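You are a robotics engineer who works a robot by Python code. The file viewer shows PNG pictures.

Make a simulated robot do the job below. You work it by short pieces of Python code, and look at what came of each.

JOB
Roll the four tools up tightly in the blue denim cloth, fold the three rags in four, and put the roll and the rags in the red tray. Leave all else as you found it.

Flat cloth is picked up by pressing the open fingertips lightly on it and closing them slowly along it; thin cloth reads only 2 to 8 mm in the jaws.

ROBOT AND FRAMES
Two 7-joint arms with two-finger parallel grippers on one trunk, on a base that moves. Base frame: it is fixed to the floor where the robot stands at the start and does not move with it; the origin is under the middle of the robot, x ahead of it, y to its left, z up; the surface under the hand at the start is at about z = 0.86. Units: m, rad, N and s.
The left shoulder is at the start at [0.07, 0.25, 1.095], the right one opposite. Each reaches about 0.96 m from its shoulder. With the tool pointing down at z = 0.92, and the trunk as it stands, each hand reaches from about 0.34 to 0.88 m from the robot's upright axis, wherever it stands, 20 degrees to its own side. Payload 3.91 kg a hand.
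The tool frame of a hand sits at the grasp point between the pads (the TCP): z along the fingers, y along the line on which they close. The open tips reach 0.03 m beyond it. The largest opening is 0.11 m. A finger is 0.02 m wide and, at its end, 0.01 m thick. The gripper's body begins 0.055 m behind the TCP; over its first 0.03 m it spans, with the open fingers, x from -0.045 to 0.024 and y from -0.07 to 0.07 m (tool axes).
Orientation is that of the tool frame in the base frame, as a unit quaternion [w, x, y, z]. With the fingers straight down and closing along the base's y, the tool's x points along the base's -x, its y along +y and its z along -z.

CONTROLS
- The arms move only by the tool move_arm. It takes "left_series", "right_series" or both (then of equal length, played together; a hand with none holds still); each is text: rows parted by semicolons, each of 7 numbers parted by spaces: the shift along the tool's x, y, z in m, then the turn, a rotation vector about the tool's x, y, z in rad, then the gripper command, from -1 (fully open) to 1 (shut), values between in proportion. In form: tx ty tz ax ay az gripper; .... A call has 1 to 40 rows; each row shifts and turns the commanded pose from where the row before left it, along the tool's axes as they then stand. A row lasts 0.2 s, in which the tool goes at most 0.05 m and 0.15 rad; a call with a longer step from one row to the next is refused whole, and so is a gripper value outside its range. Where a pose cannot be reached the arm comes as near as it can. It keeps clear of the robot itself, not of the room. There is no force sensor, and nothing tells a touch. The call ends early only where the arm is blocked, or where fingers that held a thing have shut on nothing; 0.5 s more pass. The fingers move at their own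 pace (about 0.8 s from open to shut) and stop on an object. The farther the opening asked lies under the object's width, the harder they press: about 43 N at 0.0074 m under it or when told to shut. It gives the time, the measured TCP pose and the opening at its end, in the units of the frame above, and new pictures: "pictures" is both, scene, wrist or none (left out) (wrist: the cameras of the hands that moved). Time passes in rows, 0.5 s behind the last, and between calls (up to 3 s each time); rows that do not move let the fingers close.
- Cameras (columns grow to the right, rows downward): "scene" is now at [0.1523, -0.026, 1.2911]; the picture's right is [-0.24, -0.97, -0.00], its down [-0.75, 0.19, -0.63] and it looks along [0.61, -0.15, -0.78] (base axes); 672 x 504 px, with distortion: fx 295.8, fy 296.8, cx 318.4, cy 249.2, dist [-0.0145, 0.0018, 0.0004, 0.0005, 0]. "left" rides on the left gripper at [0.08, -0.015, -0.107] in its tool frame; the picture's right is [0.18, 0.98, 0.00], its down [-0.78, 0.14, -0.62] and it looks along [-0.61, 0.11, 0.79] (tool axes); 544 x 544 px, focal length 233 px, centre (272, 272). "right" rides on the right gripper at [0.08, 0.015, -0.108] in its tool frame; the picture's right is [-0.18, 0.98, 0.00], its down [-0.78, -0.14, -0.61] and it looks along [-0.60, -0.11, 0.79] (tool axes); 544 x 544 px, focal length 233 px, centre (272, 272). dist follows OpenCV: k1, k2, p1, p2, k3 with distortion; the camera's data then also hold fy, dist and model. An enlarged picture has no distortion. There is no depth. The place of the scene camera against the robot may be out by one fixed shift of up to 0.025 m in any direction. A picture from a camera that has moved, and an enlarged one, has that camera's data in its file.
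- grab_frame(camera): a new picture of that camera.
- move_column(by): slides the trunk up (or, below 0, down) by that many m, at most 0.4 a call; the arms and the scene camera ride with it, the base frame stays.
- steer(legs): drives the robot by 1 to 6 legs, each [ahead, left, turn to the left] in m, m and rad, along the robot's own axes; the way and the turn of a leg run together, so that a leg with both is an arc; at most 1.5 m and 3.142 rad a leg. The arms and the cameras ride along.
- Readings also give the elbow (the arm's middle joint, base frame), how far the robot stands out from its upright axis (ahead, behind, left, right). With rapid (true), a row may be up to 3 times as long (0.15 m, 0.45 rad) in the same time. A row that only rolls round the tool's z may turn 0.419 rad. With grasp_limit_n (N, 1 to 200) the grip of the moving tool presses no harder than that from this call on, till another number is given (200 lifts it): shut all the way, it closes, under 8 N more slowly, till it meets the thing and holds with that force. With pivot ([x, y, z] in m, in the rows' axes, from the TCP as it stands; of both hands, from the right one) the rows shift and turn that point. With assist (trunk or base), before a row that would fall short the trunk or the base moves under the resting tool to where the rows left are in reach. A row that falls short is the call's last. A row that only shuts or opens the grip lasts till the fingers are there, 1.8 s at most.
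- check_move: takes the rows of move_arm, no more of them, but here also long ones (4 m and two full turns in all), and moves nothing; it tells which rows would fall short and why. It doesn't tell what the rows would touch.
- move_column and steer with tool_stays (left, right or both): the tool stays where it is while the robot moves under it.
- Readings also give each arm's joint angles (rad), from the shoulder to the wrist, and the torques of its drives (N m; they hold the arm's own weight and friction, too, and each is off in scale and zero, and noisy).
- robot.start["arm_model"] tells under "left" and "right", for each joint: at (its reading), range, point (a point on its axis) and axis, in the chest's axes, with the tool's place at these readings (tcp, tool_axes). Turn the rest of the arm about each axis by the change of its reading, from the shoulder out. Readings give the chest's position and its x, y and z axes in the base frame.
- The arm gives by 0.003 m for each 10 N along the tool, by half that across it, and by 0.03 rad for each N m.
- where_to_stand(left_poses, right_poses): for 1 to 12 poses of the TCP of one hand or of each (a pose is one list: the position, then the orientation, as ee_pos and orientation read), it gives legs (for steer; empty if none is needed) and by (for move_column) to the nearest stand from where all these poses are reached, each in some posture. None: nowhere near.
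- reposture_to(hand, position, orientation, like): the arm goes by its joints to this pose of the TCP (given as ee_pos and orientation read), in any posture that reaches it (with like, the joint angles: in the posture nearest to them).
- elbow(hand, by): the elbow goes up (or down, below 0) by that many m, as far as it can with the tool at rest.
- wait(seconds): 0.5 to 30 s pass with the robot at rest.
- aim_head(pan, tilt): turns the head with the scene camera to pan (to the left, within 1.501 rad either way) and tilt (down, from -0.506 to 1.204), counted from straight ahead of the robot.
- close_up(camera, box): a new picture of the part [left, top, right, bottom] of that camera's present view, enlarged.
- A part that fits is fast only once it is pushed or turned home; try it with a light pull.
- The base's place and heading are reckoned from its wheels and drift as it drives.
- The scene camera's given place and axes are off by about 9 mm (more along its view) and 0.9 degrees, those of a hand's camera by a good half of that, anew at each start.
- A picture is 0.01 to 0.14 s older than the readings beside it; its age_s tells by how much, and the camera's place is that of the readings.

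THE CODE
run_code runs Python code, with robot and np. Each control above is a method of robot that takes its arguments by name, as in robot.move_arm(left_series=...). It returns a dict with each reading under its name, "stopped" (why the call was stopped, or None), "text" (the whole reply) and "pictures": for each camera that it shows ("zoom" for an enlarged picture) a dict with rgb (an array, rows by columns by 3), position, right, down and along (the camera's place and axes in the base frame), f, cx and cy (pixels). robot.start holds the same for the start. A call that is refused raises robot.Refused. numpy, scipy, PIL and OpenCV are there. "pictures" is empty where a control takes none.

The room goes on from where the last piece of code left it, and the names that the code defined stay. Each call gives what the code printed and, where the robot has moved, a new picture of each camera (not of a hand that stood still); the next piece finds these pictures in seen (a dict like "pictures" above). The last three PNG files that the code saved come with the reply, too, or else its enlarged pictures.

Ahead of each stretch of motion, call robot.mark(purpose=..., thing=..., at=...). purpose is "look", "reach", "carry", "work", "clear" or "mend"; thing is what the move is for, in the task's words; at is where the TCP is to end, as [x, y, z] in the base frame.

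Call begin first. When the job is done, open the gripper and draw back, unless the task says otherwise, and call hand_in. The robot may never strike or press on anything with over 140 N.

Request:
begin()

```text
The code runs in /workdir/runs/start0.
time_s: 0.0
left_ee_pos: [0.5764, 0.0325, 1.1154]
left_orientation: [0.004, -0.002, 1.0, -0.003]
left_width: 0.11
left_joint angles: [2.005, 0.351, -1.616, 1.525, -1.173, 1.682, -1.95]
left_joint torques: [22.5, 0.91, 8.54, -5.44, -0.33, -0.29, 0.22]
left_elbow: [0.4171, 0.368, 1.255]
right_ee_pos: [0.4852, -0.3724, 1.0199]
right_orientation: [-0.003, -0.002, 1.0, 0.001]
right_width: 0.11
right_joint angles: [1.99, 1.223, -1.737, 2.016, -1.34, 1.717, -2.347]
right_joint torques: [15.16, -6.17, 6.95, -0.76, 0.31, 0.31, -0.05]
right_elbow: [0.2132, -0.619, 1.1549]
trunk travel left (down, up): [-0.53, 0.41]
robot x, y, heading: [-0.0005, -0.0016, -0.002]
stands out: [0.63, 0.29, 0.44, 0.7]
chest position: [0.004, -0.0015, 1.0946]
chest axes: [[1.0, 0.0, -0.0037], [0.0, 1.0, 0.0013], [0.0037, -0.0013, 1.0]]
head pan, tilt: [-0.244, 0.883]
at 0 s; pictures: scene, right, left
```

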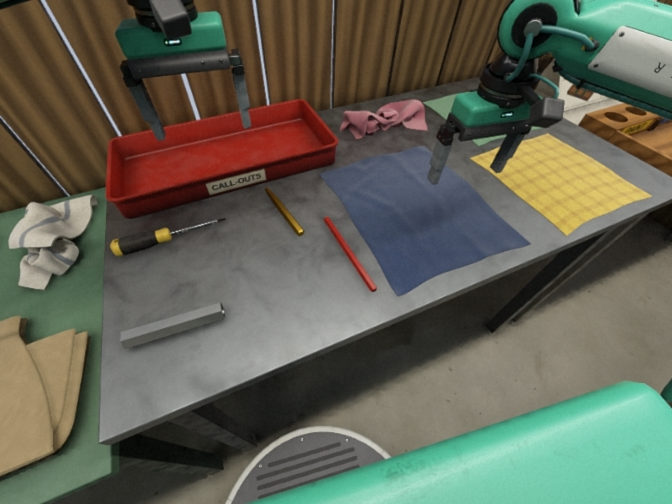

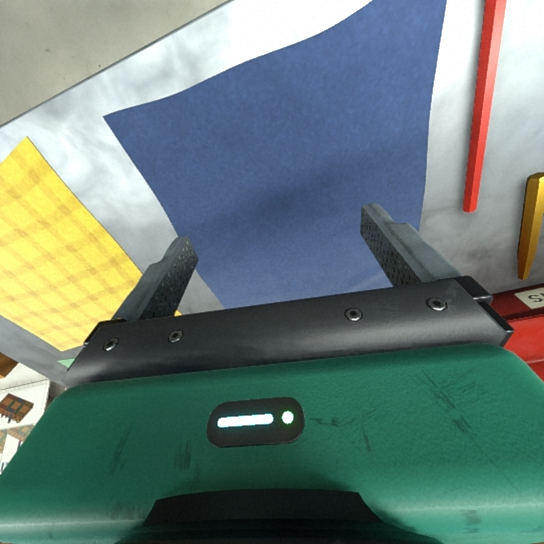

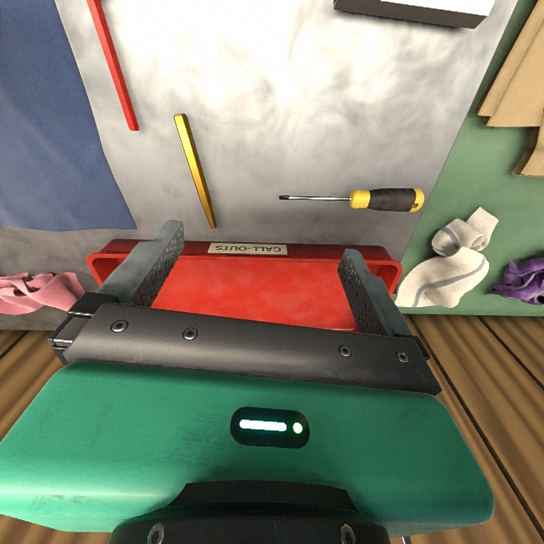

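```python
print(robot.start.keys())
for k,v in robot.start.items():
    if k not in('pictures',): print(k, v)
for k,p in robot.start['pictures'].items():
    print(k,{a:(b if a!='rgb' else b.shape) for a,b in p.items()})
print([m for m in dir(robot) if not m.startswith('_')])
from PIL import Image
r=robot.close_up(camera='scene',box=[336,40,672,292])
Image.fromarray(r['pictures']['zoom']['rgb']).save('a.png')
print({a:(b if a!='rgb' else b.shape) for a,b in r['pictures']['zoom'].items()})
r=robot.close_up(camera='scene',box=[70,90,406,342])
Image.fromarray(r['pictures']['zoom']['rgb']).save('b.png')
```

```text
dict_keys(['stopped', 'text', 'time_s', 'left_ee_pos', 'left_orientation', 'left_width', 'left_joint angles', 'left_joint torques', 'left_elbow', 'right_ee_pos', 'right_orientation', 'right_width', 'right_joint angles', 'right_joint torques', 'right_elbow', 'trunk travel left (down, up)', 'robot x, y, heading', 'stands out', 'chest position', 'chest axes', 'head pan, tilt', 'pictures', 'arm_model'])
stopped None
text time_s: 0.0
left_ee_pos: [0.5764, 0.0325, 1.1154]
left_orientation: [0.004, -0.002, 1.0, -0.003]
left_width: 0.11
left_joint angles: [2.005, 0.351, -1.616, 1.525, -1.173, 1.682, -1.95]
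left_joint torques: [22.5, 0.91, 8.54, -5.44, -0.33, -0.29, 0.22]
left_elbow: [0.4171, 0.368, 1.255]
right_ee_pos: [0.4852, -0.3724, 1.0199]
right_orientation: [-0.003, -0.002, 1.0, 0.001]
right_width: 0.11
right_joint angles: [1.99, 1.223, -1.737, 2.016, -1.34, 1.717, -2.347]
right_joint torques: [15.16, -6.17, 6.95, -0.76, 0.31, 0.31, -0.05]
right_elbow: [0.2132, -0.619, 1.1549]
trunk travel left (down, up): [-0.53, 0.41]
robot x, y, heading: [-0.0005, -0.0016, -0.002]
stands out: [0.63, 0.29, 0.44, 0.7]
chest position: [0.004, -0.0015, 1.0946]
chest axes: [[1.0, 0.0, -0.0037], [0.0, 1.0, 0.0013], [0.0037, -0.0013, 1.0]]
head pan, tilt: [-0.244, 0.883]
time_s 0.0
left_ee_pos [0.5764, 0.0325, 1.1154]
left_orientation [0.004, -0.002, 1.0, -0.003]
left_width 0.11
left_joint angles [2.005, 0.351, -1.616, 1.525, -1.173, 1.682, -1.95]
left_joint torques [22.5, 0.91, 8.54, -5.44, -0.33, -0.29, 0.22]
left_elbow [0.4171, 0.368, 1.255]
right_ee_pos [0.4852, -0.3724, 1.0199]
right_orientation [-0.003, -0.002, 1.0, 0.001]
right_width 0.11
right_joint angles [1.99, 1.223, -1.737, 2.016, -1.34, 1.717, -2.347]
right_joint torques [15.16, -6.17, 6.95, -0.76, 0.31, 0.31, -0.05]
right_elbow [0.2132, -0.619, 1.1549]
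trunk travel left (down, up) [-0.53, 0.41]
robot x, y, heading [-0.0005, -0.0016, -0.002]
stands out [0.63, 0.29, 0.44, 0.7]
chest position [0.004, -0.0015, 1.0946]
chest axes [[1.0, 0.0, -0.0037], [0.0, 1.0, 0.0013], [0.0037, -0.0013, 1.0]]
head pan, tilt [-0.244, 0.883]
arm_model {'left': {'at': [2.00608, 0.34994, -1.61705, 1.52489, -1.17321, 1.68215, -1.94953], 'range': [[-1.15192, 2.96706], [-0.40143, 2.56563], [-2.56563, 2.56563], [0.03491, 2.51327], [-2.86234, 2.86234], [-2.00713, 2.00713], [-3.00197, 3.00197]], 'point': [[0.0659, 0.1758, 0.0004], [0.0659, 0.2514, 0.0003], [0.168, 0.2926, 0.0481], [0.4127, 0.37, 0.1619], [0.473, 0.2686, 0.1843], [0.5656, 0.0367, 0.2153], [0.5664, 0.0363, 0.1603]], 'axis': [[0.0, -1.0, 0.0013], [-0.425, 0.0012, 0.9052], [-0.8503, -0.3434, -0.3988], [0.4102, 0.0422, -0.911], [-0.3683, 0.9215, -0.1231], [0.9281, 0.3722, 0.0101], [-0.0139, 0.0074, 0.9999]], 'slides': [False, False, False, False, False, False, False], 'tcp': [0.5683, 0.0353, 0.0253], 'tool_axes': [[-0.9999, -0.0027, -0.0139], [-0.0026, 1.0, -0.0074], [0.0139, -0.0074, -0.9999]]}, 'right': {'at': [1.98915, 1.22278, -1.73678, 2.01586, -1.34059, 1.7174, -2.34782], 'range': [[-1.15192, 2.96706], [-0.40143, 2.56563], [-2.56563, 2.56563], [0.03491, 2.51327], [-2.86234, 2.86234], [-2.00713, 2.00713], [-3.00197, 3.00197]], 'point': [[0.0659, -0.173, 0.0008], [0.0659, -0.2486, 0.0009], [0.1033, -0.3614, 0.0178], [0.2087, -0.6178, 0.0618], [0.3039, -0.548, 0.0836], [0.4776, -0.3698, 0.1203], [0.4776, -0.3698, 0.0653]], 'axis': [[0.0, -1.0, 0.0013], [0.4096, -0.0012, -0.9123], [0.3111, -0.9399, 0.1409], [-0.2623, 0.0576, 0.9633], [0.6906, 0.7084, 0.1458], [-0.7161, 0.698, 0.0001], [-0.0003, -0.0001, -1.0]], 'slides': [False, False, False, False, False, False, False], 'tcp': [0.4776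, -0.3698, -0.0697], 'tool_axes': [[-1.0, -0.0045, 0.0003], [-0.0045, 1.0, -0.0001], [-0.0003, -0.0001, -1.0]]}}
scene {'position': array([ 0.1523, -0.026 ,  1.2911]), 'right': array([-2.420e-01, -9.703e-01, -4.000e-04]), 'down': array([-0.752 ,  0.1878, -0.6318]), 'along': array([ 0.6131, -0.1526, -0.7751]), 'f': 295.8, 'cx': 318.4, 'cy': 249.2, 'fy': 296.8, 'dist': array([-0.0145,  0.0018,  0.0004,  0.0005,  0.    ]), 'model': 'radial', 'age_s': 0.031, 'rgb': (504, 672, 3)}
right {'position': array([ 0.4051, -0.3598,  1.1284]), 'right': array([ 1.733e-01,  9.849e-01, -9.000e-04]), 'down': array([ 0.7815, -0.137 ,  0.6087]), 'along': array([ 0.5993, -0.1062, -0.7934]), 'f': 232.7, 'cx': 272.0, 'cy': 272.0, 'age_s': 0.032, 'rgb': (544, 544, 3)}
left {'position': array([0.4955, 0.0179, 1.2219]), 'right': array([-0.1811,  0.9834, -0.0074]), 'down': array([0.7716, 0.1467, 0.6189]), 'along': array([ 0.6098,  0.1064, -0.7855]), 'f': 232.7, 'cx': 272.0, 'cy': 272.0, 'age_s': 0.046, 'rgb': (544, 544, 3)}
['Refused', 'start']
{'position': array([ 0.1523, -0.026 ,  1.2911]), 'right': array([-2.420e-01, -9.703e-01, -4.000e-04]), 'down': array([-0.752 ,  0.1878, -0.6318]), 'along': array([ 0.6131, -0.1526, -0.7751]), 'f': 578.9, 'cx': -34.6, 'cy': 419.1, 'age_s': 0.031, 'rgb': (506, 672, 3)}
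at 0 s; pictures: a.png, b.png
```

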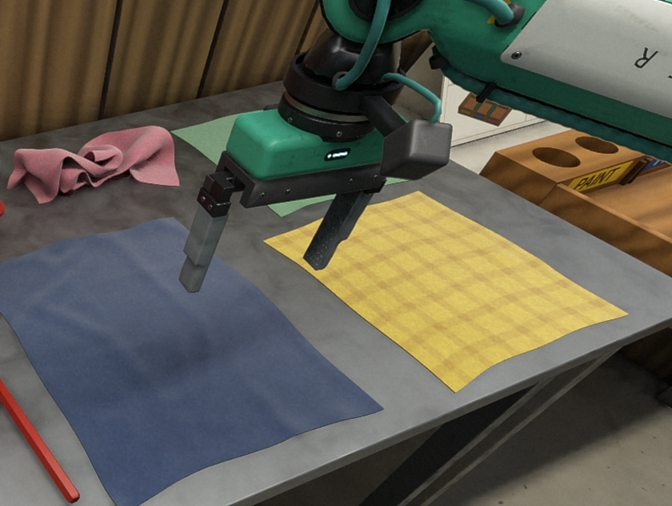

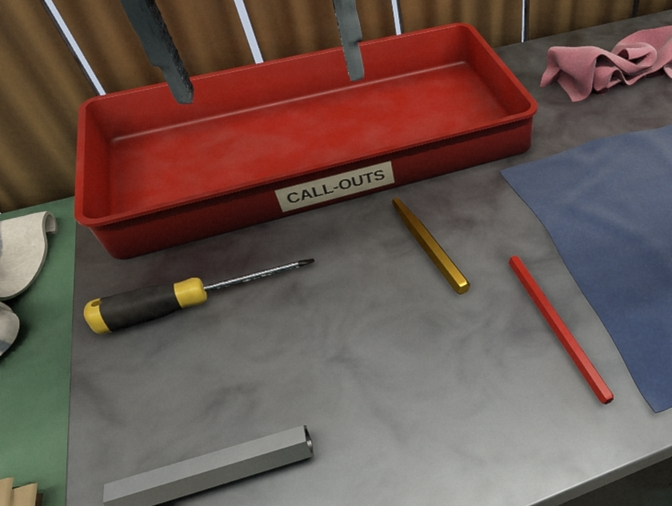

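```python
import cv2, pickle
from scipy.spatial.transform import Rotation as R
def save(p,n,scale=1):
    im=Image.fromarray(p['rgb'])
    if scale!=1: im=im.resize((int(im.width*scale),int(im.height*scale)),Image.LANCZOS)
    im.save(n)
def ray(p,u,v):
    fx=p['f'];fy=p.get('fy',fx)
    if 'dist' in p and p['dist'] is not None:
        K=np.array([[fx,0,p['cx']],[0,fy,p['cy']],[0,0,1.]])
        x,y=cv2.undistortPoints(np.array([[[u,v]]],float),K,np.array(p['dist'],float))[0,0]
    else: x,y=(u-p['cx'])/fx,(v-p['cy'])/fy
    d=np.array(p['along'])+x*np.array(p['right'])+y*np.array(p['down'])
    return np.array(p['position']),d/np.linalg.norm(d)
def px(p,u,v,z=0.86):
    o,d=ray(p,u,v); return o+d*(z-o[2])/d[2]
def proj(p,X):
    X=np.atleast_2d(np.array(X,float))-np.array(p['position'])
    c=np.stack([X@p['right'],X@p['down'],X@p['along']],1)
    x=c[:,0]/c[:,2];y=c[:,1]/c[:,2]
    if 'dist' in p and p['dist'] is not None:
        k1,k2,p1,p2,k3=p['dist'];r2=x*x+y*y;f=1+k1*r2+k2*r2**2+k3*r2**3
        x,y=x*f+2*p1*x*y+p2*(r2+2*x*x),y*f+p1*(r2+2*y*y)+2*p2*x*y
    return np.stack([x*p['f']+p['cx'],y*p.get('fy',p['f'])+p['cy']],1)
def tri(obs):
    A=np.zeros((3,3));b=np.zeros(3)
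    rs=[ray(*o) for o in obs]
    for o,d in rs:
        M=np.eye(3)-np.outer(d,d);A+=M;b+=M@o
    X=np.linalg.solve(A,b)
    return X,[np.linalg.norm(np.cross(X-o,d)) for o,d in rs]
S0=robot.start['pictures']
robot.mark(purpose='look',thing='rags, cloth and tray',at=[0.4852,-0.3724,1.0199])
r=robot.aim_head(pan=0.6,tilt=0.7); PL=r['pictures']['scene']; save(PL,'a.png',1.5)
r=robot.aim_head(pan=-0.75,tilt=0.7); PR=r['pictures']['scene']; save(PR,'b.png',1.5)
print(r['text'])
```

```text
time_s: 3.5
left_ee_pos: [0.5764, 0.0325, 1.1157]
left_orientation: [0.003, -0.002, 1.0, -0.002]
left_width: 0.11
left_joint angles: [2.007, 0.349, -1.616, 1.524, -1.173, 1.684, -1.95]
left_joint torques: [22.96, 0.65, 8.71, -5.22, -0.28, -0.24, 0.22]
left_elbow: [0.4171, 0.368, 1.255]
right_ee_pos: [0.4856, -0.3722, 1.0197]
right_orientation: [-0.004, -0.002, 1.0, 0.002]
right_width: 0.11
right_joint angles: [1.988, 1.222, -1.737, 2.014, -1.34, 1.717, -2.349]
right_joint torques: [15.36, -6.05, 6.6, -0.94, 0.31, 0.32, 0.03]
right_elbow: [0.2132, -0.619, 1.1549]
trunk travel left (down, up): [-0.53, 0.41]
robot x, y, heading: [-0.0005, -0.0016, -0.002]
stands out: [0.63, 0.29, 0.44, 0.7]
chest position: [0.004, -0.0015, 1.0946]
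chest axes: [[1.0, 0.0, -0.0037], [0.0, 1.0, 0.0013], [0.0037, -0.0013, 1.0]]
head pan, tilt: [-0.75, 0.7]
at 3 s; pictures: scene, a.png, b.png
```

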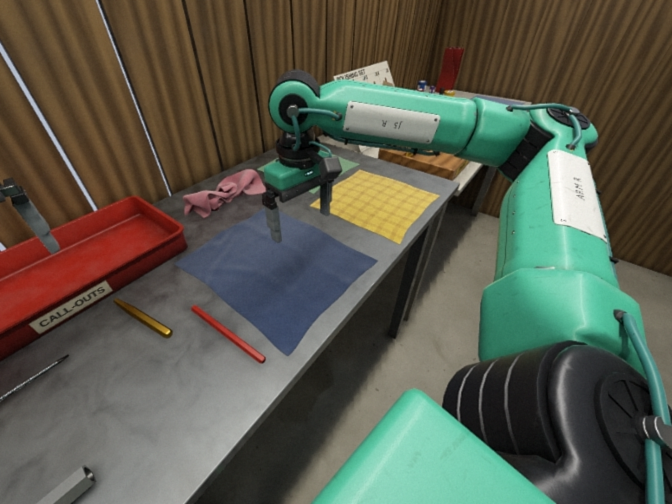

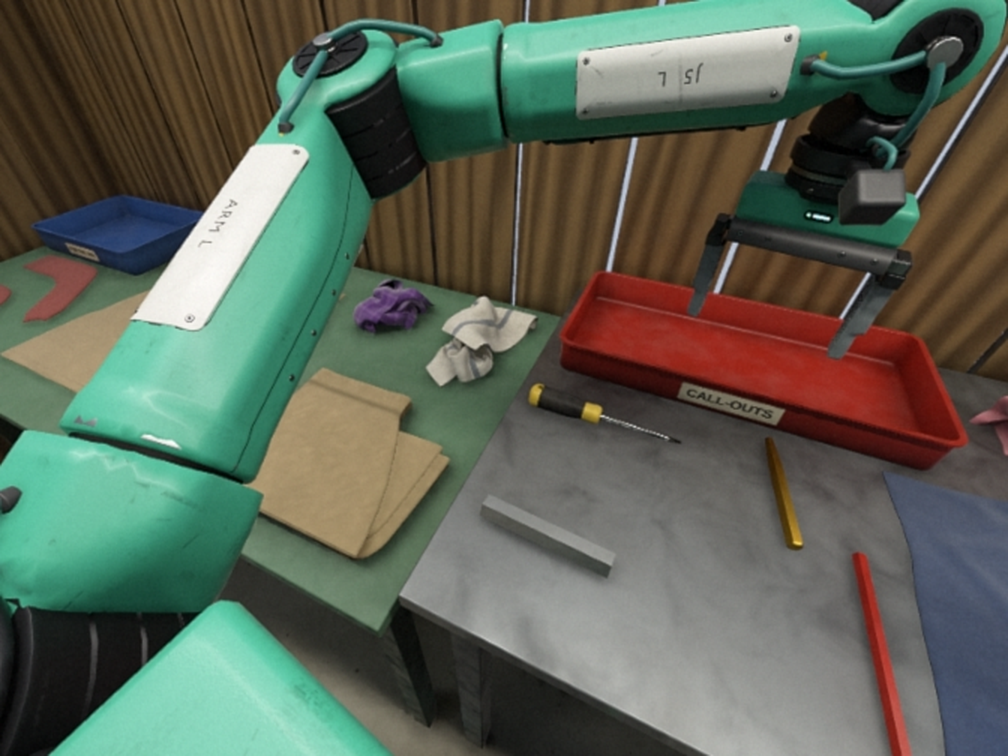

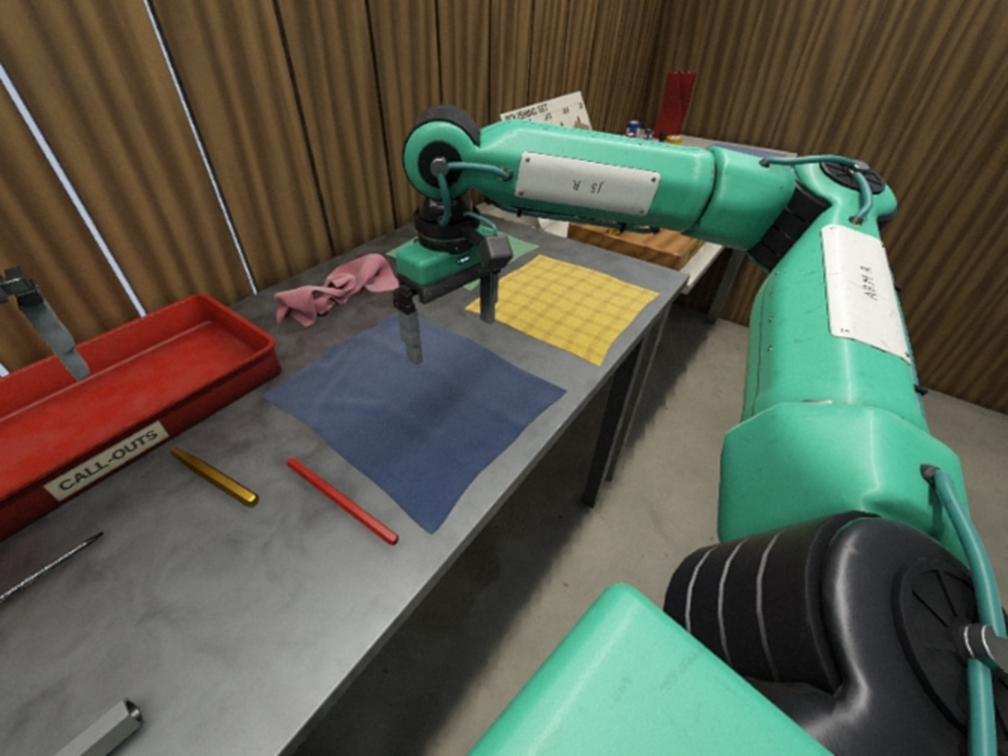

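```python
def ortho(p,x0,x1,y0,y1,z=0.86,res=0.001,grid=0.05,name=None):
    xs=np.arange(x1,x0,-res);ys=np.arange(y1,y0,-res)
    X,Y=np.meshgrid(xs,ys,indexing='ij')
    P=np.stack([X.ravel(),Y.ravel(),np.full(X.size,z)],1)
    uv=proj(p,P).astype(np.float32)
    bad=((P-np.array(p['position']))@p['along'])<0.02
    uv[bad]=-10
    im=cv2.remap(p['rgb'],uv[:,0].reshape(X.shape),uv[:,1].reshape(X.shape),cv2.INTER_CUBIC)
    im=np.ascontiguousarray(im)
    if grid:
        ov=im.copy()
        for x in np.arange(np.ceil(x0/grid)*grid,x1,grid):
            r=int(round((x1-x)/res));cv2.line(ov,(0,r),(im.shape[1],r),(255,255,255),1)
        for y in np.arange(np.ceil(y0/grid)*grid,y1,grid):
            c=int(round((y1-y)/res));cv2.line(ov,(c,0),(c,im.shape[0]),(255,255,255),1)
        im=cv2.addWeighted(ov,0.3,im,0.7,0)
        for x in np.arange(np.ceil(x0/grid)*grid,x1,grid):
            r=int(round((x1-x)/res));cv2.putText(im,'%.2f'%x,(0,r-2),0,0.4,(0,255,255),1)
        for y in np.arange(np.ceil(y0/grid)*grid,y1,grid):
            c=int(round((y1-y)/res));cv2.putText(im,'%.2f'%y,(c+1,12),0,0.35,(0,255,255),1)
    if name: Image.fromarray(im).save(name)
    return im
ortho(S0['scene'],0.25,1.0,-1.1,0.3,name='a.png');
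ortho(S0['left'],0.25,1.0,-0.5,0.3,name='b.png');
ortho(S0['right'],0.25,1.0,-1.0,-0.0,name='c.png');
s,l,rr=S0['scene'],S0['left'],S0['right']
print(tri([(s,401,295),(PR,288,355)]))
print('far-left denim',tri([(s,320,175),(l,136,230)]))
print('near-right denim',tri([(s,530,243),(rr,103,116)]))
print('yellow near-left',tri([(s,567,234),(rr,28,136)]))
print('sd tip',tri([(s,226,219),(l,279,198)]))
print('red far',tri([(s,326,219),(l,134,129),(rr,470,210)]))
print('gold far',tri([(s,267,189),(l,213,227),(rr,523,278)]))
```

```text
(array([ 0.36469532, -0.22182048,  0.85781461]), [np.float64(0.0006656417214256564), np.float64(0.000665641721425527)])
far-left denim (array([ 0.7295753 , -0.17901406,  0.8518435 ]), [np.float64(0.007484429968428526), np.float64(0.007484429968428495)])
near-right denim (array([ 0.39959155, -0.50656211,  0.87242884]), [np.float64(0.00905816908949436), np.float64(0.009058169089494326)])
yellow near-left (array([ 0.39950728, -0.58078877,  0.8800092 ]), [np.float64(0.006536994420631798), np.float64(0.0065369944206316605)])
sd tip (array([0.63281992, 0.05446947, 0.84530299]), [np.float64(0.0023434341460874144), np.float64(0.0023434341460874236)])
red far (array([ 0.56173421, -0.14806646,  0.86634536]), [np.float64(0.004393898525932032), np.float64(0.010073026228453288), np.float64(0.008054418323867092)])
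gold far (array([ 0.68186601, -0.04274285,  0.87044686]), [np.float64(0.0034965649836245), np.float64(0.010623372230450269), np.float64(0.007489460789261508)])
at 3 s; pictures: a.png, b.png, c.png
```

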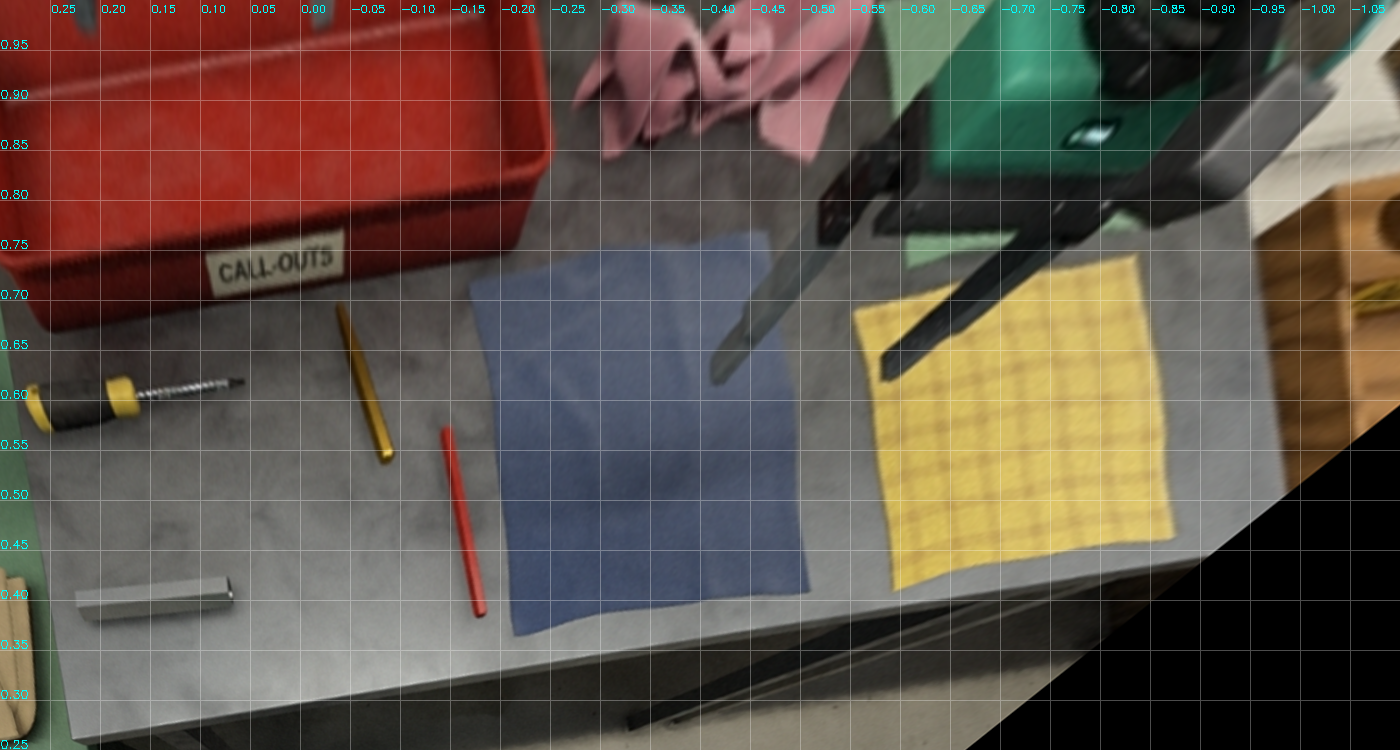

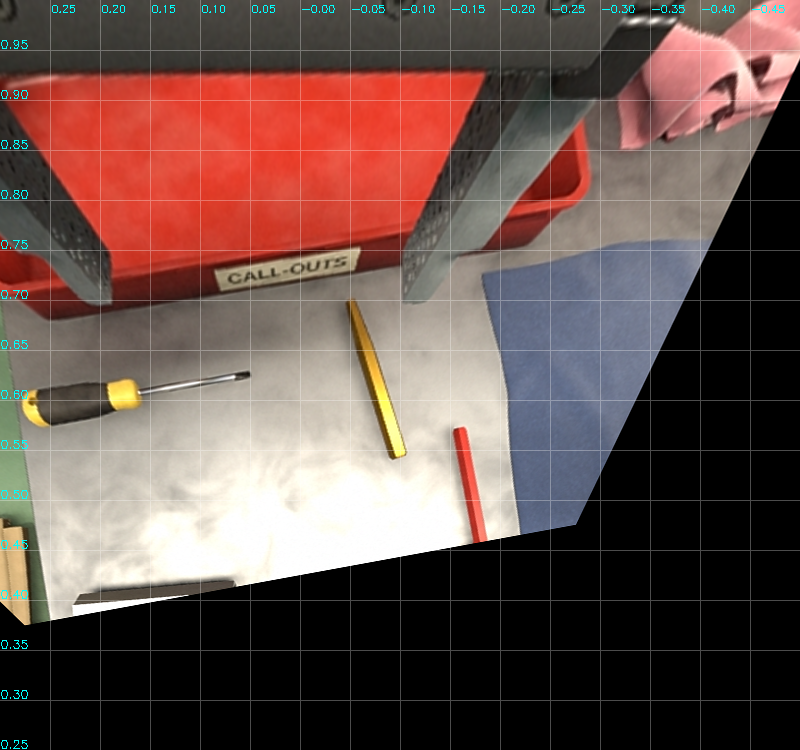

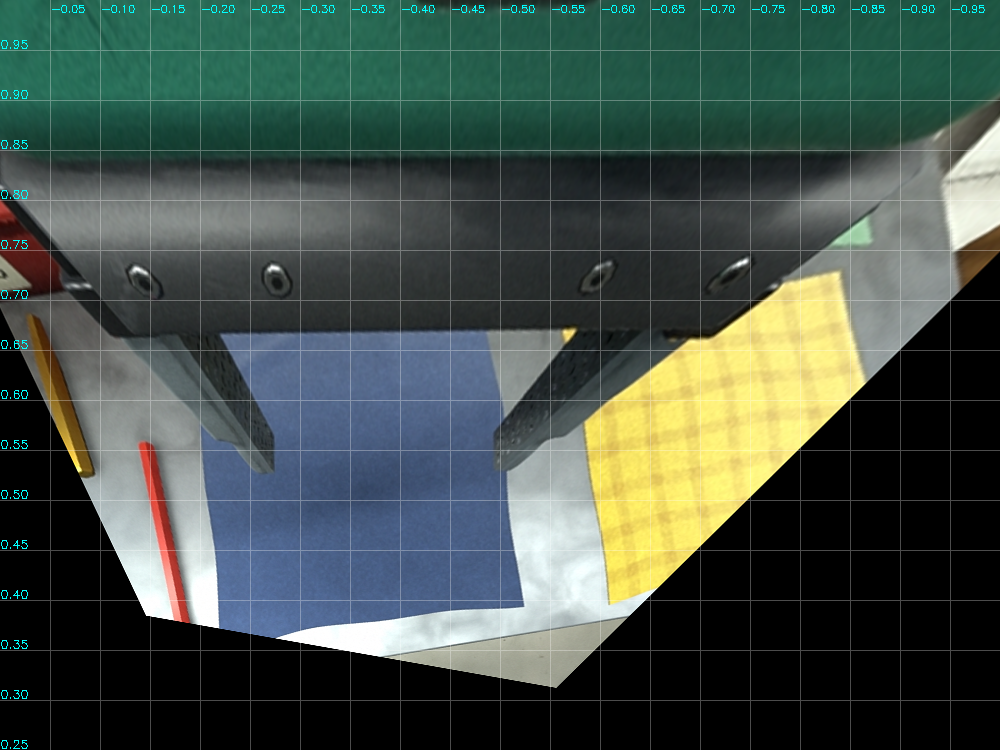

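```python
AM=robot.start['arm_model']
def fk(h,q):
    m=AM[h];Rm=np.eye(3);t=np.zeros(3);pts=[];axs=[]
    for i in range(7):
        a=np.array(m['axis'][i],float);a/=np.linalg.norm(a);p=np.array(m['point'][i],float)
        pts.append(Rm@p+t);axs.append(Rm@a)
        Ri=R.from_rotvec(a*(q[i]-m['at'][i])).as_matrix()
        t=Rm@(p-Ri@p)+t;Rm=Rm@Ri
    return Rm@np.array(m['tcp'])+t,Rm@np.array(m['tool_axes']).T,np.array(pts),np.array(axs)
from scipy.optimize import least_squares
def ik(h,p,Rt,q0,w=0.002):
    rg=np.array(AM[h]['range'])
    def f(q):
        a,b,_,_=fk(h,q)
        return np.r_[(a-p),0.3*R.from_matrix(b@Rt.T).as_rotvec(),w*(q-q0)]
    s=least_squares(f,np.clip(q0,rg[:,0]+0.051,rg[:,1]-0.051),bounds=(rg[:,0]+0.05,rg[:,1]-0.05))
    return s.x,np.linalg.norm(s.fun[:6])
def Rz(a): return R.from_rotvec([0,0,a]).as_matrix()
def Ry(a): return R.from_rotvec([0,a,0]).as_matrix()
def Rx(a): return R.from_rotvec([a,0,0]).as_matrix()
D0=np.diag([-1.,1,-1]);d2r=np.pi/180
np.set_printoptions(precision=4,suppress=True,linewidth=160)
for zc in (1.095,1.25,1.35):
  for dist in (0.55,0.7):
    print('chest',zc,'dist',dist)
    q=np.array(AM['left']['at'])
    for th in (0,-35,0,45):
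        Rt=Ry(-th*d2r)@Rx(-22*d2r)@Rz(90*d2r)@D0
        q,e=ik('left',np.array([dist,0.075,0.90-zc]),Rt,q)
        print(th,q.round(2),round(e,4),fk('left',q)[2][3].round(2),Rt[:,2].round(2))
z=robot.close_up(camera='left',box=[260,130,440,270])['pictures']['zoom'];save(z,'a.png');ZSD=z
z=robot.close_up(camera='left',box=[70,0,310,240])['pictures']['zoom'];save(z,'b.png')
z=robot.close_up(camera='right',box=[0,0,544,320])['pictures']['zoom'];save(z,'c.png',1.5)
```

```text
chest 1.095 dist 0.55
0 [ 1.73  0.64 -1.83  1.85 -1.32  1.03 -0.45] 0.0 [0.39 0.48 0.05] [ 0.   -0.37 -0.93]
-35 [ 1.58  0.52 -1.72  1.48 -0.83  1.47 -0.59] 0.0 [0.42 0.43 0.  ] [-0.53 -0.37 -0.76]
0 [ 1.66  0.65 -1.74  1.85 -1.37  1.09 -0.43] 0.0 [0.39 0.48 0.03] [ 0.   -0.37 -0.93]
45 [ 1.43  0.76 -1.64  2.21 -2.52  1.07 -0.03] 0.0 [ 0.37  0.51 -0.04] [ 0.66 -0.37 -0.66]
chest 1.095 dist 0.7
0 [ 1.67  0.43 -1.8   1.27 -1.14  1.15 -0.83] 0.0 [0.44 0.4  0.03] [ 0.   -0.37 -0.93]
-35 [ 1.54  0.16 -1.7   0.63 -0.85  1.8  -0.94] 0.0001 [ 0.46  0.3  -0.01] [-0.53 -0.37 -0.76]
0 [ 1.61  0.44 -1.7   1.27 -1.23  1.2  -0.81] 0.0 [0.44 0.4  0.01] [ 0.   -0.37 -0.93]
45 [ 1.42  0.63 -1.55  1.75 -2.3   0.86 -0.37] 0.0 [ 0.4   0.47 -0.05] [ 0.66 -0.37 -0.66]
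chest 1.25 dist 0.55
0 [ 1.38  0.61 -1.79  1.75 -1.61  0.94 -0.47] 0.0001 [ 0.4   0.47 -0.07] [ 0.   -0.37 -0.93]
-35 [ 1.27  0.47 -1.64  1.34 -1.07  1.41 -0.7 ] 0.0 [ 0.42  0.41 -0.11] [-0.53 -0.37 -0.76]
0 [ 1.28  0.63 -1.65  1.75 -1.67  1.03 -0.48] 0.0 [ 0.39  0.47 -0.1 ] [ 0.   -0.37 -0.93]
45 [ 0.57  0.63 -1.04  2.04 -2.81  1.05 -0.53] 0.0062 [ 0.26  0.47 -0.27] [ 0.66 -0.37 -0.66]
chest 1.25 dist 0.7
0 [ 1.44  0.38 -1.84  1.16 -1.24  0.98 -0.92] 0.0 [ 0.44  0.38 -0.05] [ 0.   -0.37 -0.93]
-35 [ 1.3  -0.04 -1.67  0.2  -1.01  1.77 -1.22] 0.0004 [ 0.45  0.22 -0.11] [-0.53 -0.37 -0.76]
0 [ 1.34  0.4  -1.65  1.16 -1.39  1.08 -0.89] 0.0 [ 0.43  0.39 -0.09] [ 0.   -0.37 -0.93]
45 [ 1.02  0.56 -1.39  1.59 -2.58  0.75 -0.45] 0.0 [ 0.37  0.45 -0.18] [ 0.66 -0.37 -0.66]
chest 1.35 dist 0.55
0 [ 1.2   0.56 -1.78  1.6  -1.71  0.85 -0.55] 0.0001 [ 0.39  0.45 -0.13] [ 0.   -0.37 -0.93]
-35 [ 1.1   0.39 -1.6   1.15 -1.18  1.39 -0.83] 0.0 [ 0.4   0.39 -0.17] [-0.53 -0.37 -0.76]
0 [ 1.08  0.57 -1.6   1.6  -1.79  0.96 -0.57] 0.0 [ 0.37  0.45 -0.16] [ 0.   -0.37 -0.93]
45 [ 0.06  0.23 -0.45  1.84 -2.81  0.94 -1.28] 0.0185 [ 0.11  0.33 -0.39] [ 0.66 -0.37 -0.66]
chest 1.35 dist 0.7
0 [ 1.28  0.3  -1.83  0.98 -1.25  0.9  -1.04] 0.0 [ 0.44  0.35 -0.12] [ 0.   -0.37 -0.93]
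-35 [ 1.18 -0.08 -1.69  0.11 -1.03  1.65 -1.32] 0.0272 [ 0.43  0.2  -0.15] [-0.53 -0.37 -0.76]
0 [ 1.17 -0.11 -1.69  0.08 -1.11  1.24 -1.54] 0.0623 [ 0.43  0.19 -0.15] [ 0.   -0.37 -0.93]
45 [ 0.65  0.41 -1.01  1.4  -2.69  0.7  -0.81] 0.0001 [ 0.3   0.39 -0.29] [ 0.66 -0.37 -0.66]
at 3 s; pictures: a.png, b.png, c.png
```

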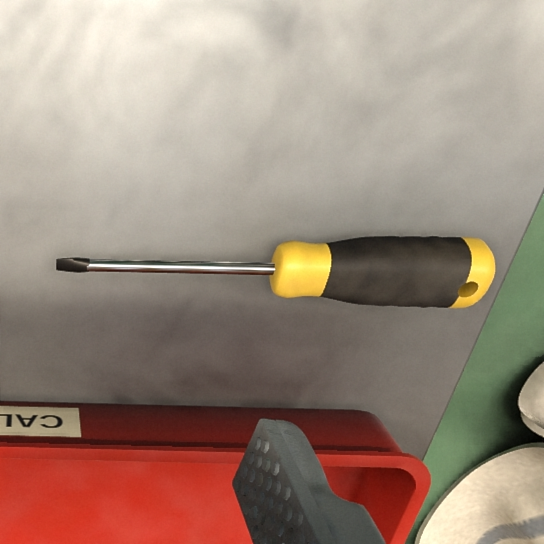

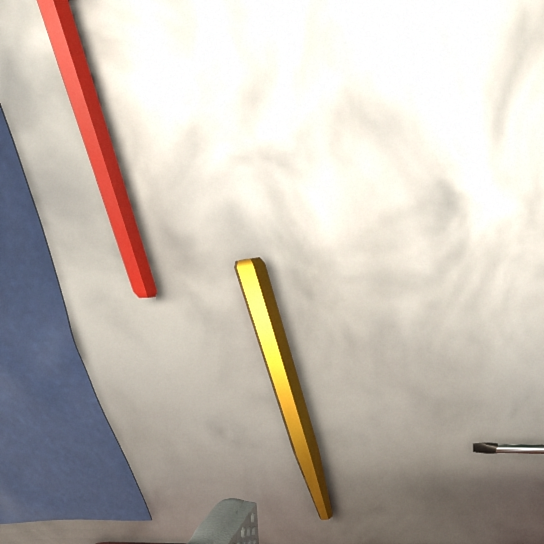

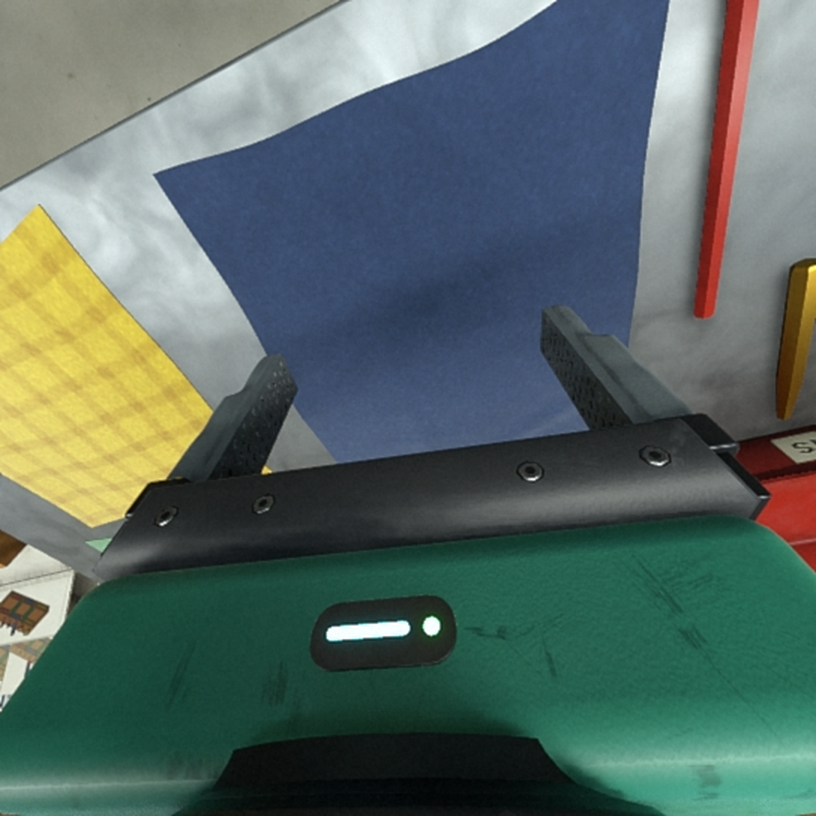

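```python
for uv in [(495,272),(273,269),(56,264),(400,237),(400,307)]: print(uv,px(ZSD,*uv,z=0.877))
robot.mark(purpose='reach',thing='the four tools and the blue denim cloth',at=[0.586,-0.302,1.215])
r=robot.move_column(by=0.10)
th=0.15
d=Rz(-th/2)@np.array([0.021,-0.422,0])
r=robot.steer(legs=[[float(d[0]),float(d[1]),th]])
print(r['text'])
r=robot.aim_head(pan=0.15,tilt=0.85)
S1=r['pictures']['scene'];LAST=r
L1=robot.grab_frame(camera='left')['pictures']['left'];R1=robot.grab_frame(camera='right')['pictures']['right']
```

```text
(495, 272) [0.5842 0.2653 0.877 ]
(273, 269) [0.6031 0.1557 0.877 ]
(56, 264) [0.6205 0.0486 0.877 ]
(400, 237) [0.5768 0.2101 0.877 ]
(400, 307) [0.61   0.2279 0.877 ]
time_s: 7.9
left_ee_pos: [0.5867, -0.3018, 1.2155]
left_orientation: [0.003, -0.077, 0.997, -0.003]
left_width: 0.11
left_joint angles: [2.005, 0.354, -1.618, 1.529, -1.173, 1.682, -1.95]
left_joint torques: [23.0, -0.2, 8.96, -5.31, -0.15, -0.29, 0.28]
left_elbow: [0.3791, 0.0051, 1.3552]
right_ee_pos: [0.5568, -0.7164, 1.1215]
right_orientation: [-0.004, -0.078, 0.997, 0.001]
right_width: 0.11
right_joint angles: [1.984, 1.222, -1.73, 2.018, -1.34, 1.719, -2.346]
right_joint torques: [14.68, -4.64, 6.33, -1.74, 0.28, 0.25, -0.1]
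right_elbow: [0.3261, -1.0029, 1.255]
trunk travel left (down, up): [-0.63, 0.31]
robot x, y, heading: [0.0212, -0.4271, 0.149]
stands out: [0.63, 0.29, 0.44, 0.69]
chest position: [0.0264, -0.4225, 1.1952]
chest axes: [[0.9888, 0.1495, -0.0036], [-0.1495, 0.9888, -0.0002], [0.0035, 0.0008, 1.0]]
head pan, tilt: [-0.75, 0.7]
at 10 s; pictures: scene, right, left
```

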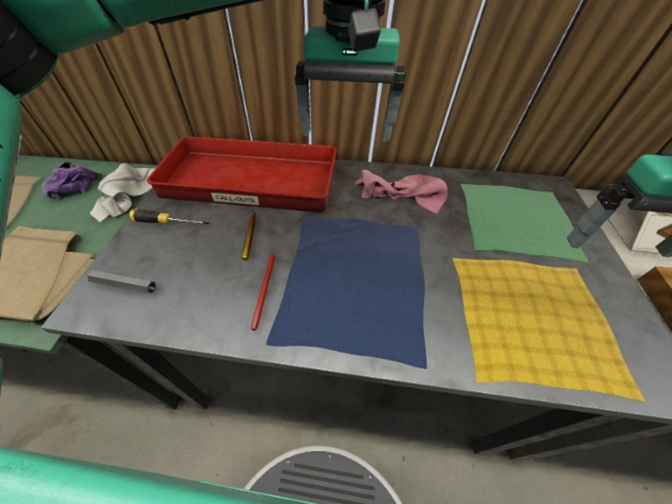

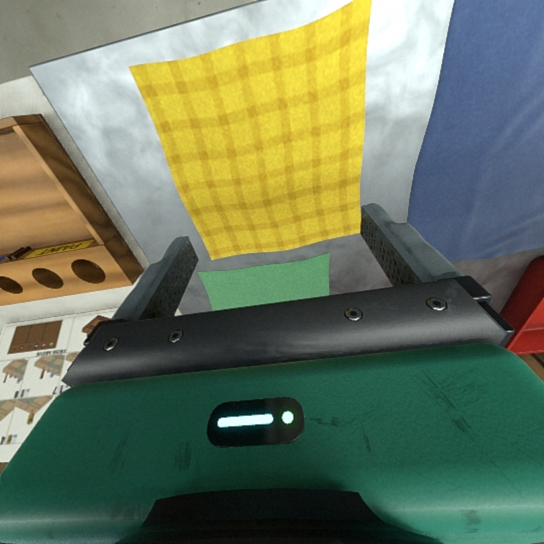

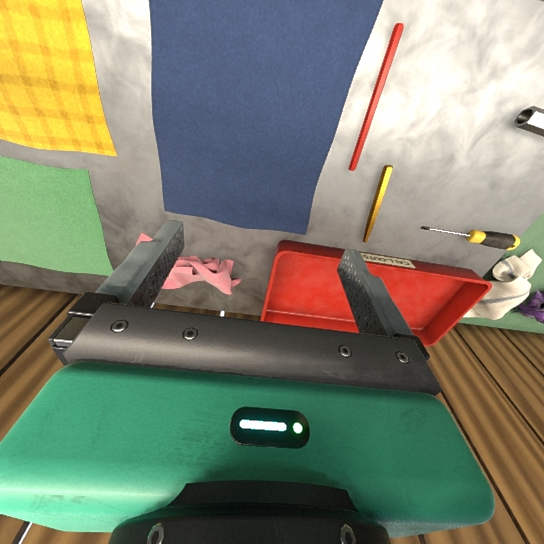

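```python
PHI=0.15;W0=np.array([0.021,-0.427,0]);RW=Rz(PHI)
def toW(p): return RW.T@(np.array(p,float)-W0)
def toB(p): return RW@np.array(p,float)+W0
def picW(p):
    q=dict(p);q['position']=toW(p['position'])
    for k in('right','down','along'): q[k]=RW.T@np.array(p[k],float)
    return q
def pose(h,r=None):
    r=r or LAST;w,x,y,z=r[h+'_orientation']
    return toW(r[h+'_ee_pos']),RW.T@R.from_quat([x,y,z,w]).as_matrix()
def zoom_px(cam,u,v,half,size):
    W,H=size;hv=half*H/W
    u=min(max(u,half),W-half);v=min(max(v,hv),H-hv)
    return robot.close_up(camera=cam,box=[int(u-half),int(v-hv),int(u+half),int(v+hv)])['pictures']['zoom']
SZ={'scene':(672,504),'left':(544,544),'right':(544,544)}
def hue_mask(rgb,kind):
    hsv=cv2.cvtColor(cv2.GaussianBlur(rgb,(3,3),0),cv2.COLOR_RGB2HSV).astype(int);H,S,V=hsv[...,0],hsv[...,1],hsv[...,2]
    m={'blue':(H>100)&(H<125)&(S>65),'yellow':(H>17)&(H<35)&(S>100),'green':(H>50)&(H<76)&(S>50),'pink':((H>165)|(H<6))&(S>50)&(S<170)}[kind]
    return cv2.morphologyEx(m.astype(np.uint8),cv2.MORPH_OPEN,np.ones((2,2),np.uint8))
full={'scene':picW(S1),'left':picW(L1),'right':picW(R1)}
corn={'dNL':('blue',268,344),'dNR':('blue',427,368),'dFL':('blue',302,217),'dFR':('blue',416,227),
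'yNL':('yellow',477,382),'yNR':('yellow',644,401),'yFL':('yellow',453,258),'yFR':('yellow',578,269),
'gNL':('green',474,250),'gNR':('green',589,262),'gFL':('green',461,184),'gFR':('green',552,192)}
vis={'scene':list(corn),'left':['dFL','dFR','yFL','gNL','gFL'],'right':['yNR','yFR','gNL','gNR']}
OBS=[];tiles=[]
for c in vis:
    for n in vis[c]:
        kind,u,v=corn[n];X=px(full['scene'],u,v)
        uv=proj(full[c],X)[0]
        z=picW(zoom_px(c,uv[0],uv[1],50,SZ[c]))
        m=hue_mask(z['rgb'],kind);vv,uu=np.nonzero(m)
        d=np.array(z['along'])[None]+((uu-z['cx'])/z['f'])[:,None]*z['right']+((vv-z['cy'])/z['f'])[:,None]*z['down']
        P=z['position']+d*((0.86-z['position'][2])/d[:,2])[:,None]
        dr=np.array([1 if n[1]=='F' else -1,1 if n[2]=='L' else -1,0])
        ok=np.linalg.norm(P-X,axis=1)<0.04
        i=np.argmax(np.where(ok,P@dr,-9))
        OBS.append((c,n,{k:v for k,v in z.items() if k!='rgb'},float(uu[i]),float(vv[i])))
        print(c,n,P[i])
        t=np.pad(z['rgb'],((80,80),(80,80),(0,0)))[vv[i]:vv[i]+160,uu[i]:uu[i]+160].copy();cv2.circle(t,(80,80),4,(255,0,0),1);cv2.putText(t,c+n,(2,12),0,0.45,(255,255,255),1);tiles.append(t)
while len(tiles)%7: tiles.append(np.zeros_like(tiles[0]))
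Image.fromarray(np.vstack([np.hstack(tiles[i:i+7]) for i in range(0,len(tiles),7)])).save('a.png')
ortho(full['scene'],0.25,1.15,-0.7,0.75,name='b.png',res=0.0011);
```

```text
scene dNL [0.3723 0.1499 0.86  ]
scene dNR [ 0.3706 -0.1449  0.86  ]
scene dFL [0.7291 0.1437 0.86  ]
scene dFR [ 0.7308 -0.153   0.86  ]
scene yNL [ 0.3589 -0.2279  0.86  ]
scene yNR [ 0.3677 -0.5037  0.86  ]
scene yFL [ 0.64   -0.2275  0.86  ]
scene yFR [ 0.6495 -0.5052  0.86  ]
scene gNL [ 0.6732 -0.2852  0.86  ]
scene gNR [ 0.6722 -0.5419  0.86  ]
scene gFL [ 0.9388 -0.2937  0.86  ]
scene gFR [ 0.9389 -0.5528  0.86  ]
left dFL [0.7358 0.1395 0.86  ]
left dFR [ 0.7356 -0.165   0.86  ]
left yFL [ 0.6432 -0.2403  0.86  ]
left gNL [ 0.6774 -0.3006  0.86  ]
left gFL [ 0.9444 -0.3232  0.86  ]
right yNR [ 0.3512 -0.52    0.86  ]
right yFR [ 0.6359 -0.5134  0.86  ]
right gNL [ 0.6586 -0.29    0.86  ]
right gNR [ 0.6584 -0.5504  0.86  ]
at 10 s; pictures: a.png, b.png
```

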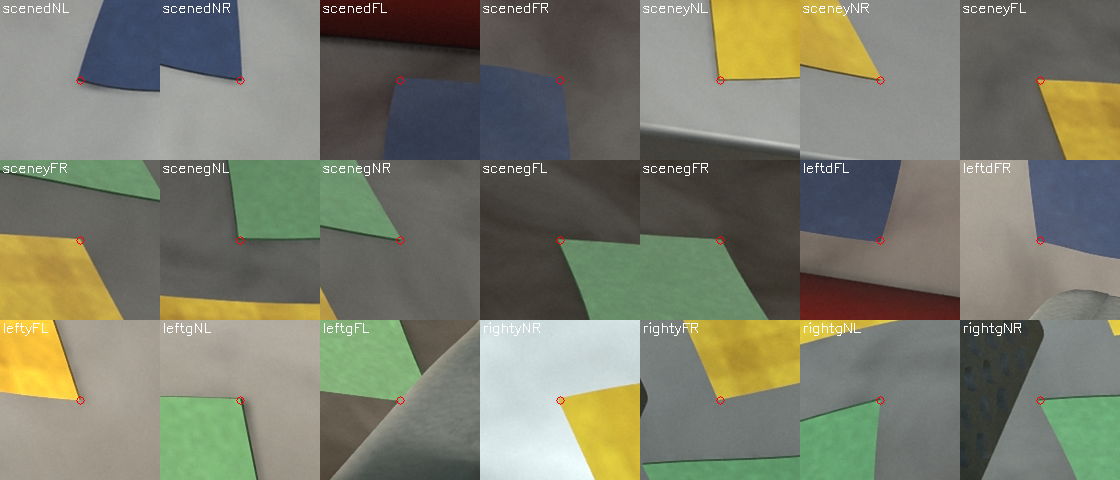

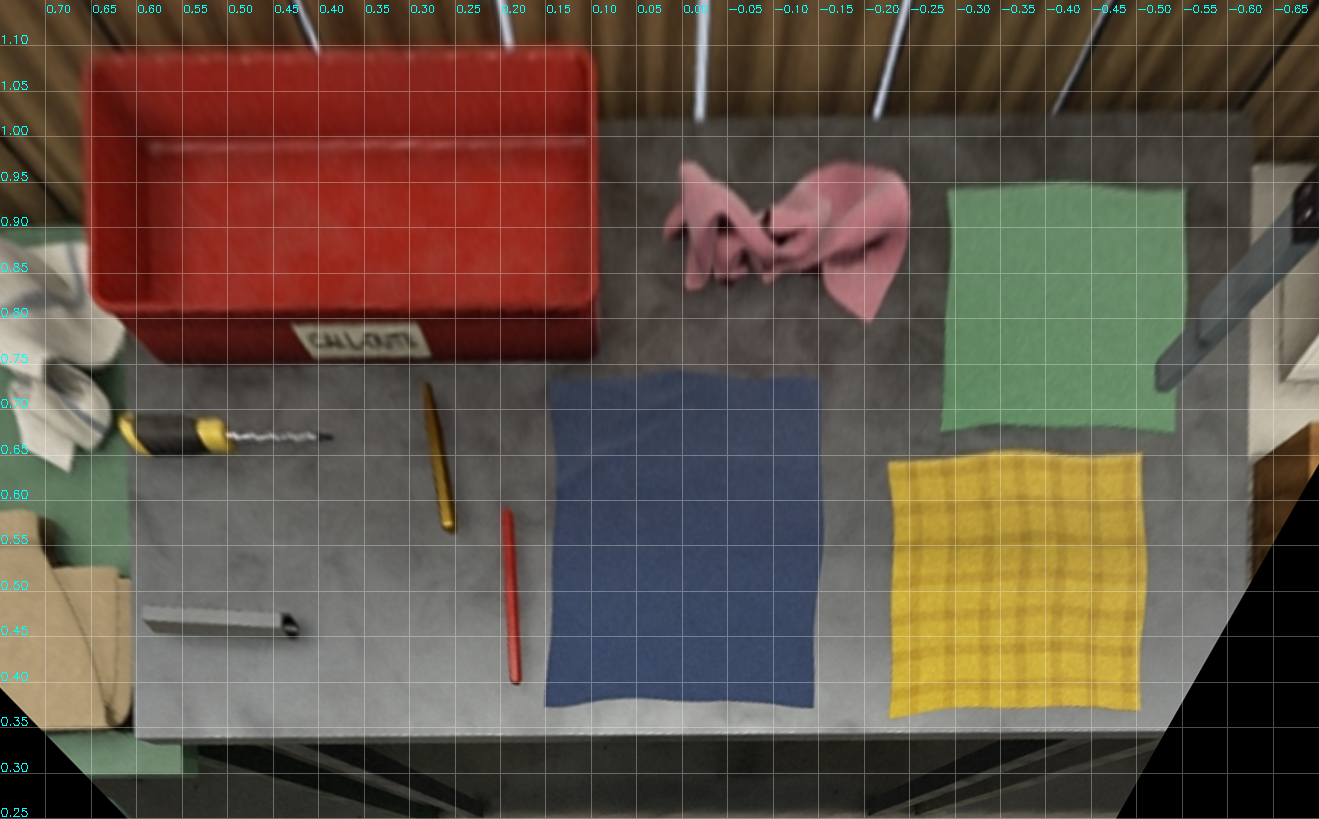

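```python
def fingercorners(h,r=None,w=None):
    p,Rt=pose(h,r);w=(r or LAST)[h+'_width'] if w is None else w
    out={}
    for sy in(-1,1):
        for sx in(-1,1):
            for o in(0,1):
                out[(sy,sx,o)]=p+Rt@np.array([0.01*sx,sy*(w/2+0.01*o),0.03])
    return out
tiles=[];FZ={}
for c,h in(('left','left'),('right','right'),('scene','left'),('scene','right')):
    fc=fingercorners(h)
    for sy in(-1,1):
        cen=np.mean([v for k,v in fc.items() if k[0]==sy],0);uv=proj(full[c],cen)[0]
        if uv[0]>SZ[c][0]+20: continue
        z=picW(zoom_px(c,uv[0],uv[1],45,SZ[c]));FZ[(c,h,sy)]=z
        im=z['rgb'].copy()
        for k,v in fc.items():
            if k[0]==sy:
                u=proj(z,v)[0];cv2.circle(im,(int(u[0]),int(u[1])),2,(255,0,0) if k[2]==0 else (0,255,0),-1)
        u=proj(z,cen)[0].astype(int)
        t=np.pad(im,((160,160),(160,160),(0,0)))[u[1]:u[1]+320,u[0]:u[0]+320].copy();cv2.putText(t,'%s %s %d  o=(%d,%d)'%(c,h,sy,u[0]-160,u[1]-160),(2,12),0,0.45,(255,255,255),1);tiles.append(t)
while len(tiles)%4: tiles.append(np.zeros_like(tiles[0]))
Image.fromarray(np.vstack([np.hstack(tiles[i:i+4]) for i in range(0,len(tiles),4)])).save('a.png')
```

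```text
Traceback (most recent call last):
  File "code7", line 23, in <module>
    Image.fromarray(np.vstack([np.hstack(tiles[i:i+4]) for i in range(0,len(tiles),4)])).save('a.png')
                    ~~~~~~~~~^^^^^^^^^^^^^^^^^^^^^^^^^^^^^^^^^^^^^^^^^^^^^^^^^^^^^^^^^^
ValueError: all the input array dimensions except for the concatenation axis must match exactly, but along dimension 1, the array at index 0 has size 1280 and the array at index 1 has size 1249
at 10 s; pictures: 042_zoom.png, 043_zoom.png, 044_zoom.png
```

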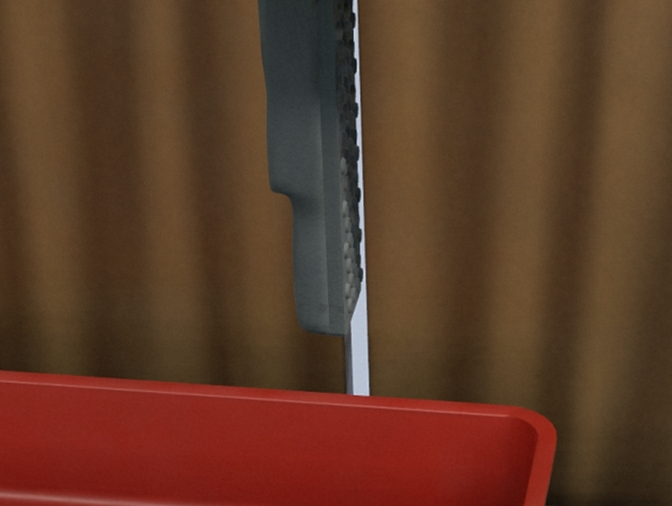

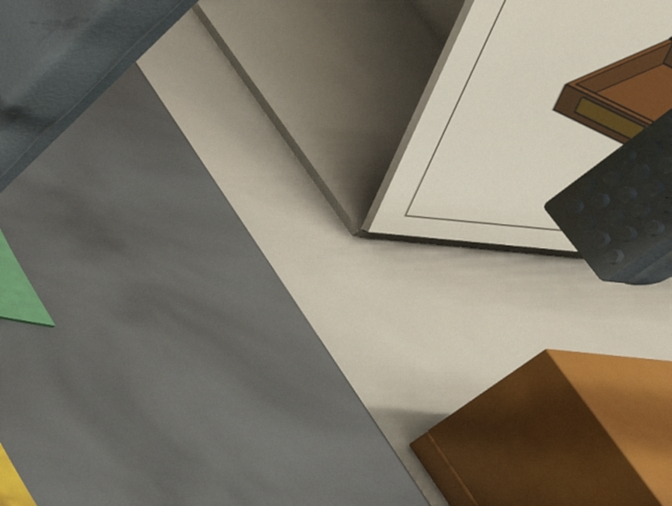

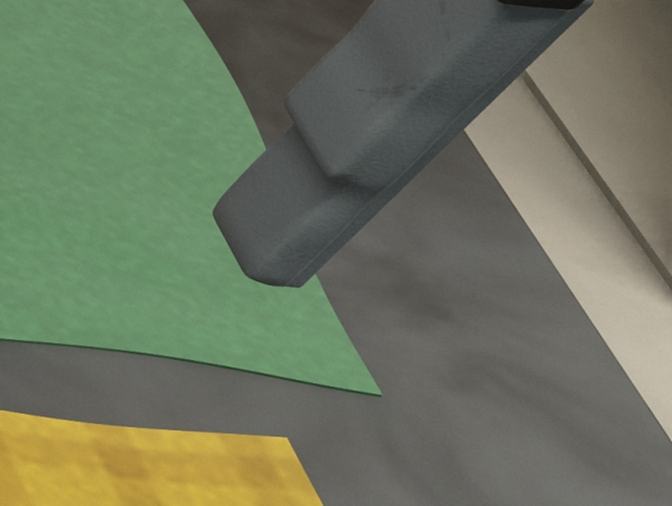

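```python
tiles=[]
for (c,h,sy),z in FZ.items():
    fc=fingercorners(h);cen=np.mean([v for k,v in fc.items() if k[0]==sy],0)
    im=z['rgb'].copy()
    for k,v in fc.items():
        if k[0]==sy:
            u=proj(z,v)[0];cv2.circle(im,(int(u[0]),int(u[1])),2,(255,0,0) if k[2]==0 else (0,255,0),-1)
    u=proj(z,cen)[0].astype(int)
    t=np.pad(im,((160,400),(160,400),(0,0)))[u[1]:u[1]+320,u[0]:u[0]+320].copy();cv2.putText(t,'%s %s %d  o=(%d,%d)'%(c,h,sy,u[0]-160,u[1]-160),(2,12),0,0.45,(255,255,255),1);tiles.append(t)
while len(tiles)%4: tiles.append(np.zeros_like(tiles[0]))
Image.fromarray(np.vstack([np.hstack(tiles[i:i+4]) for i in range(0,len(tiles),4)])).save('a.png')
```

```text
at 10 s; pictures: a.png
```

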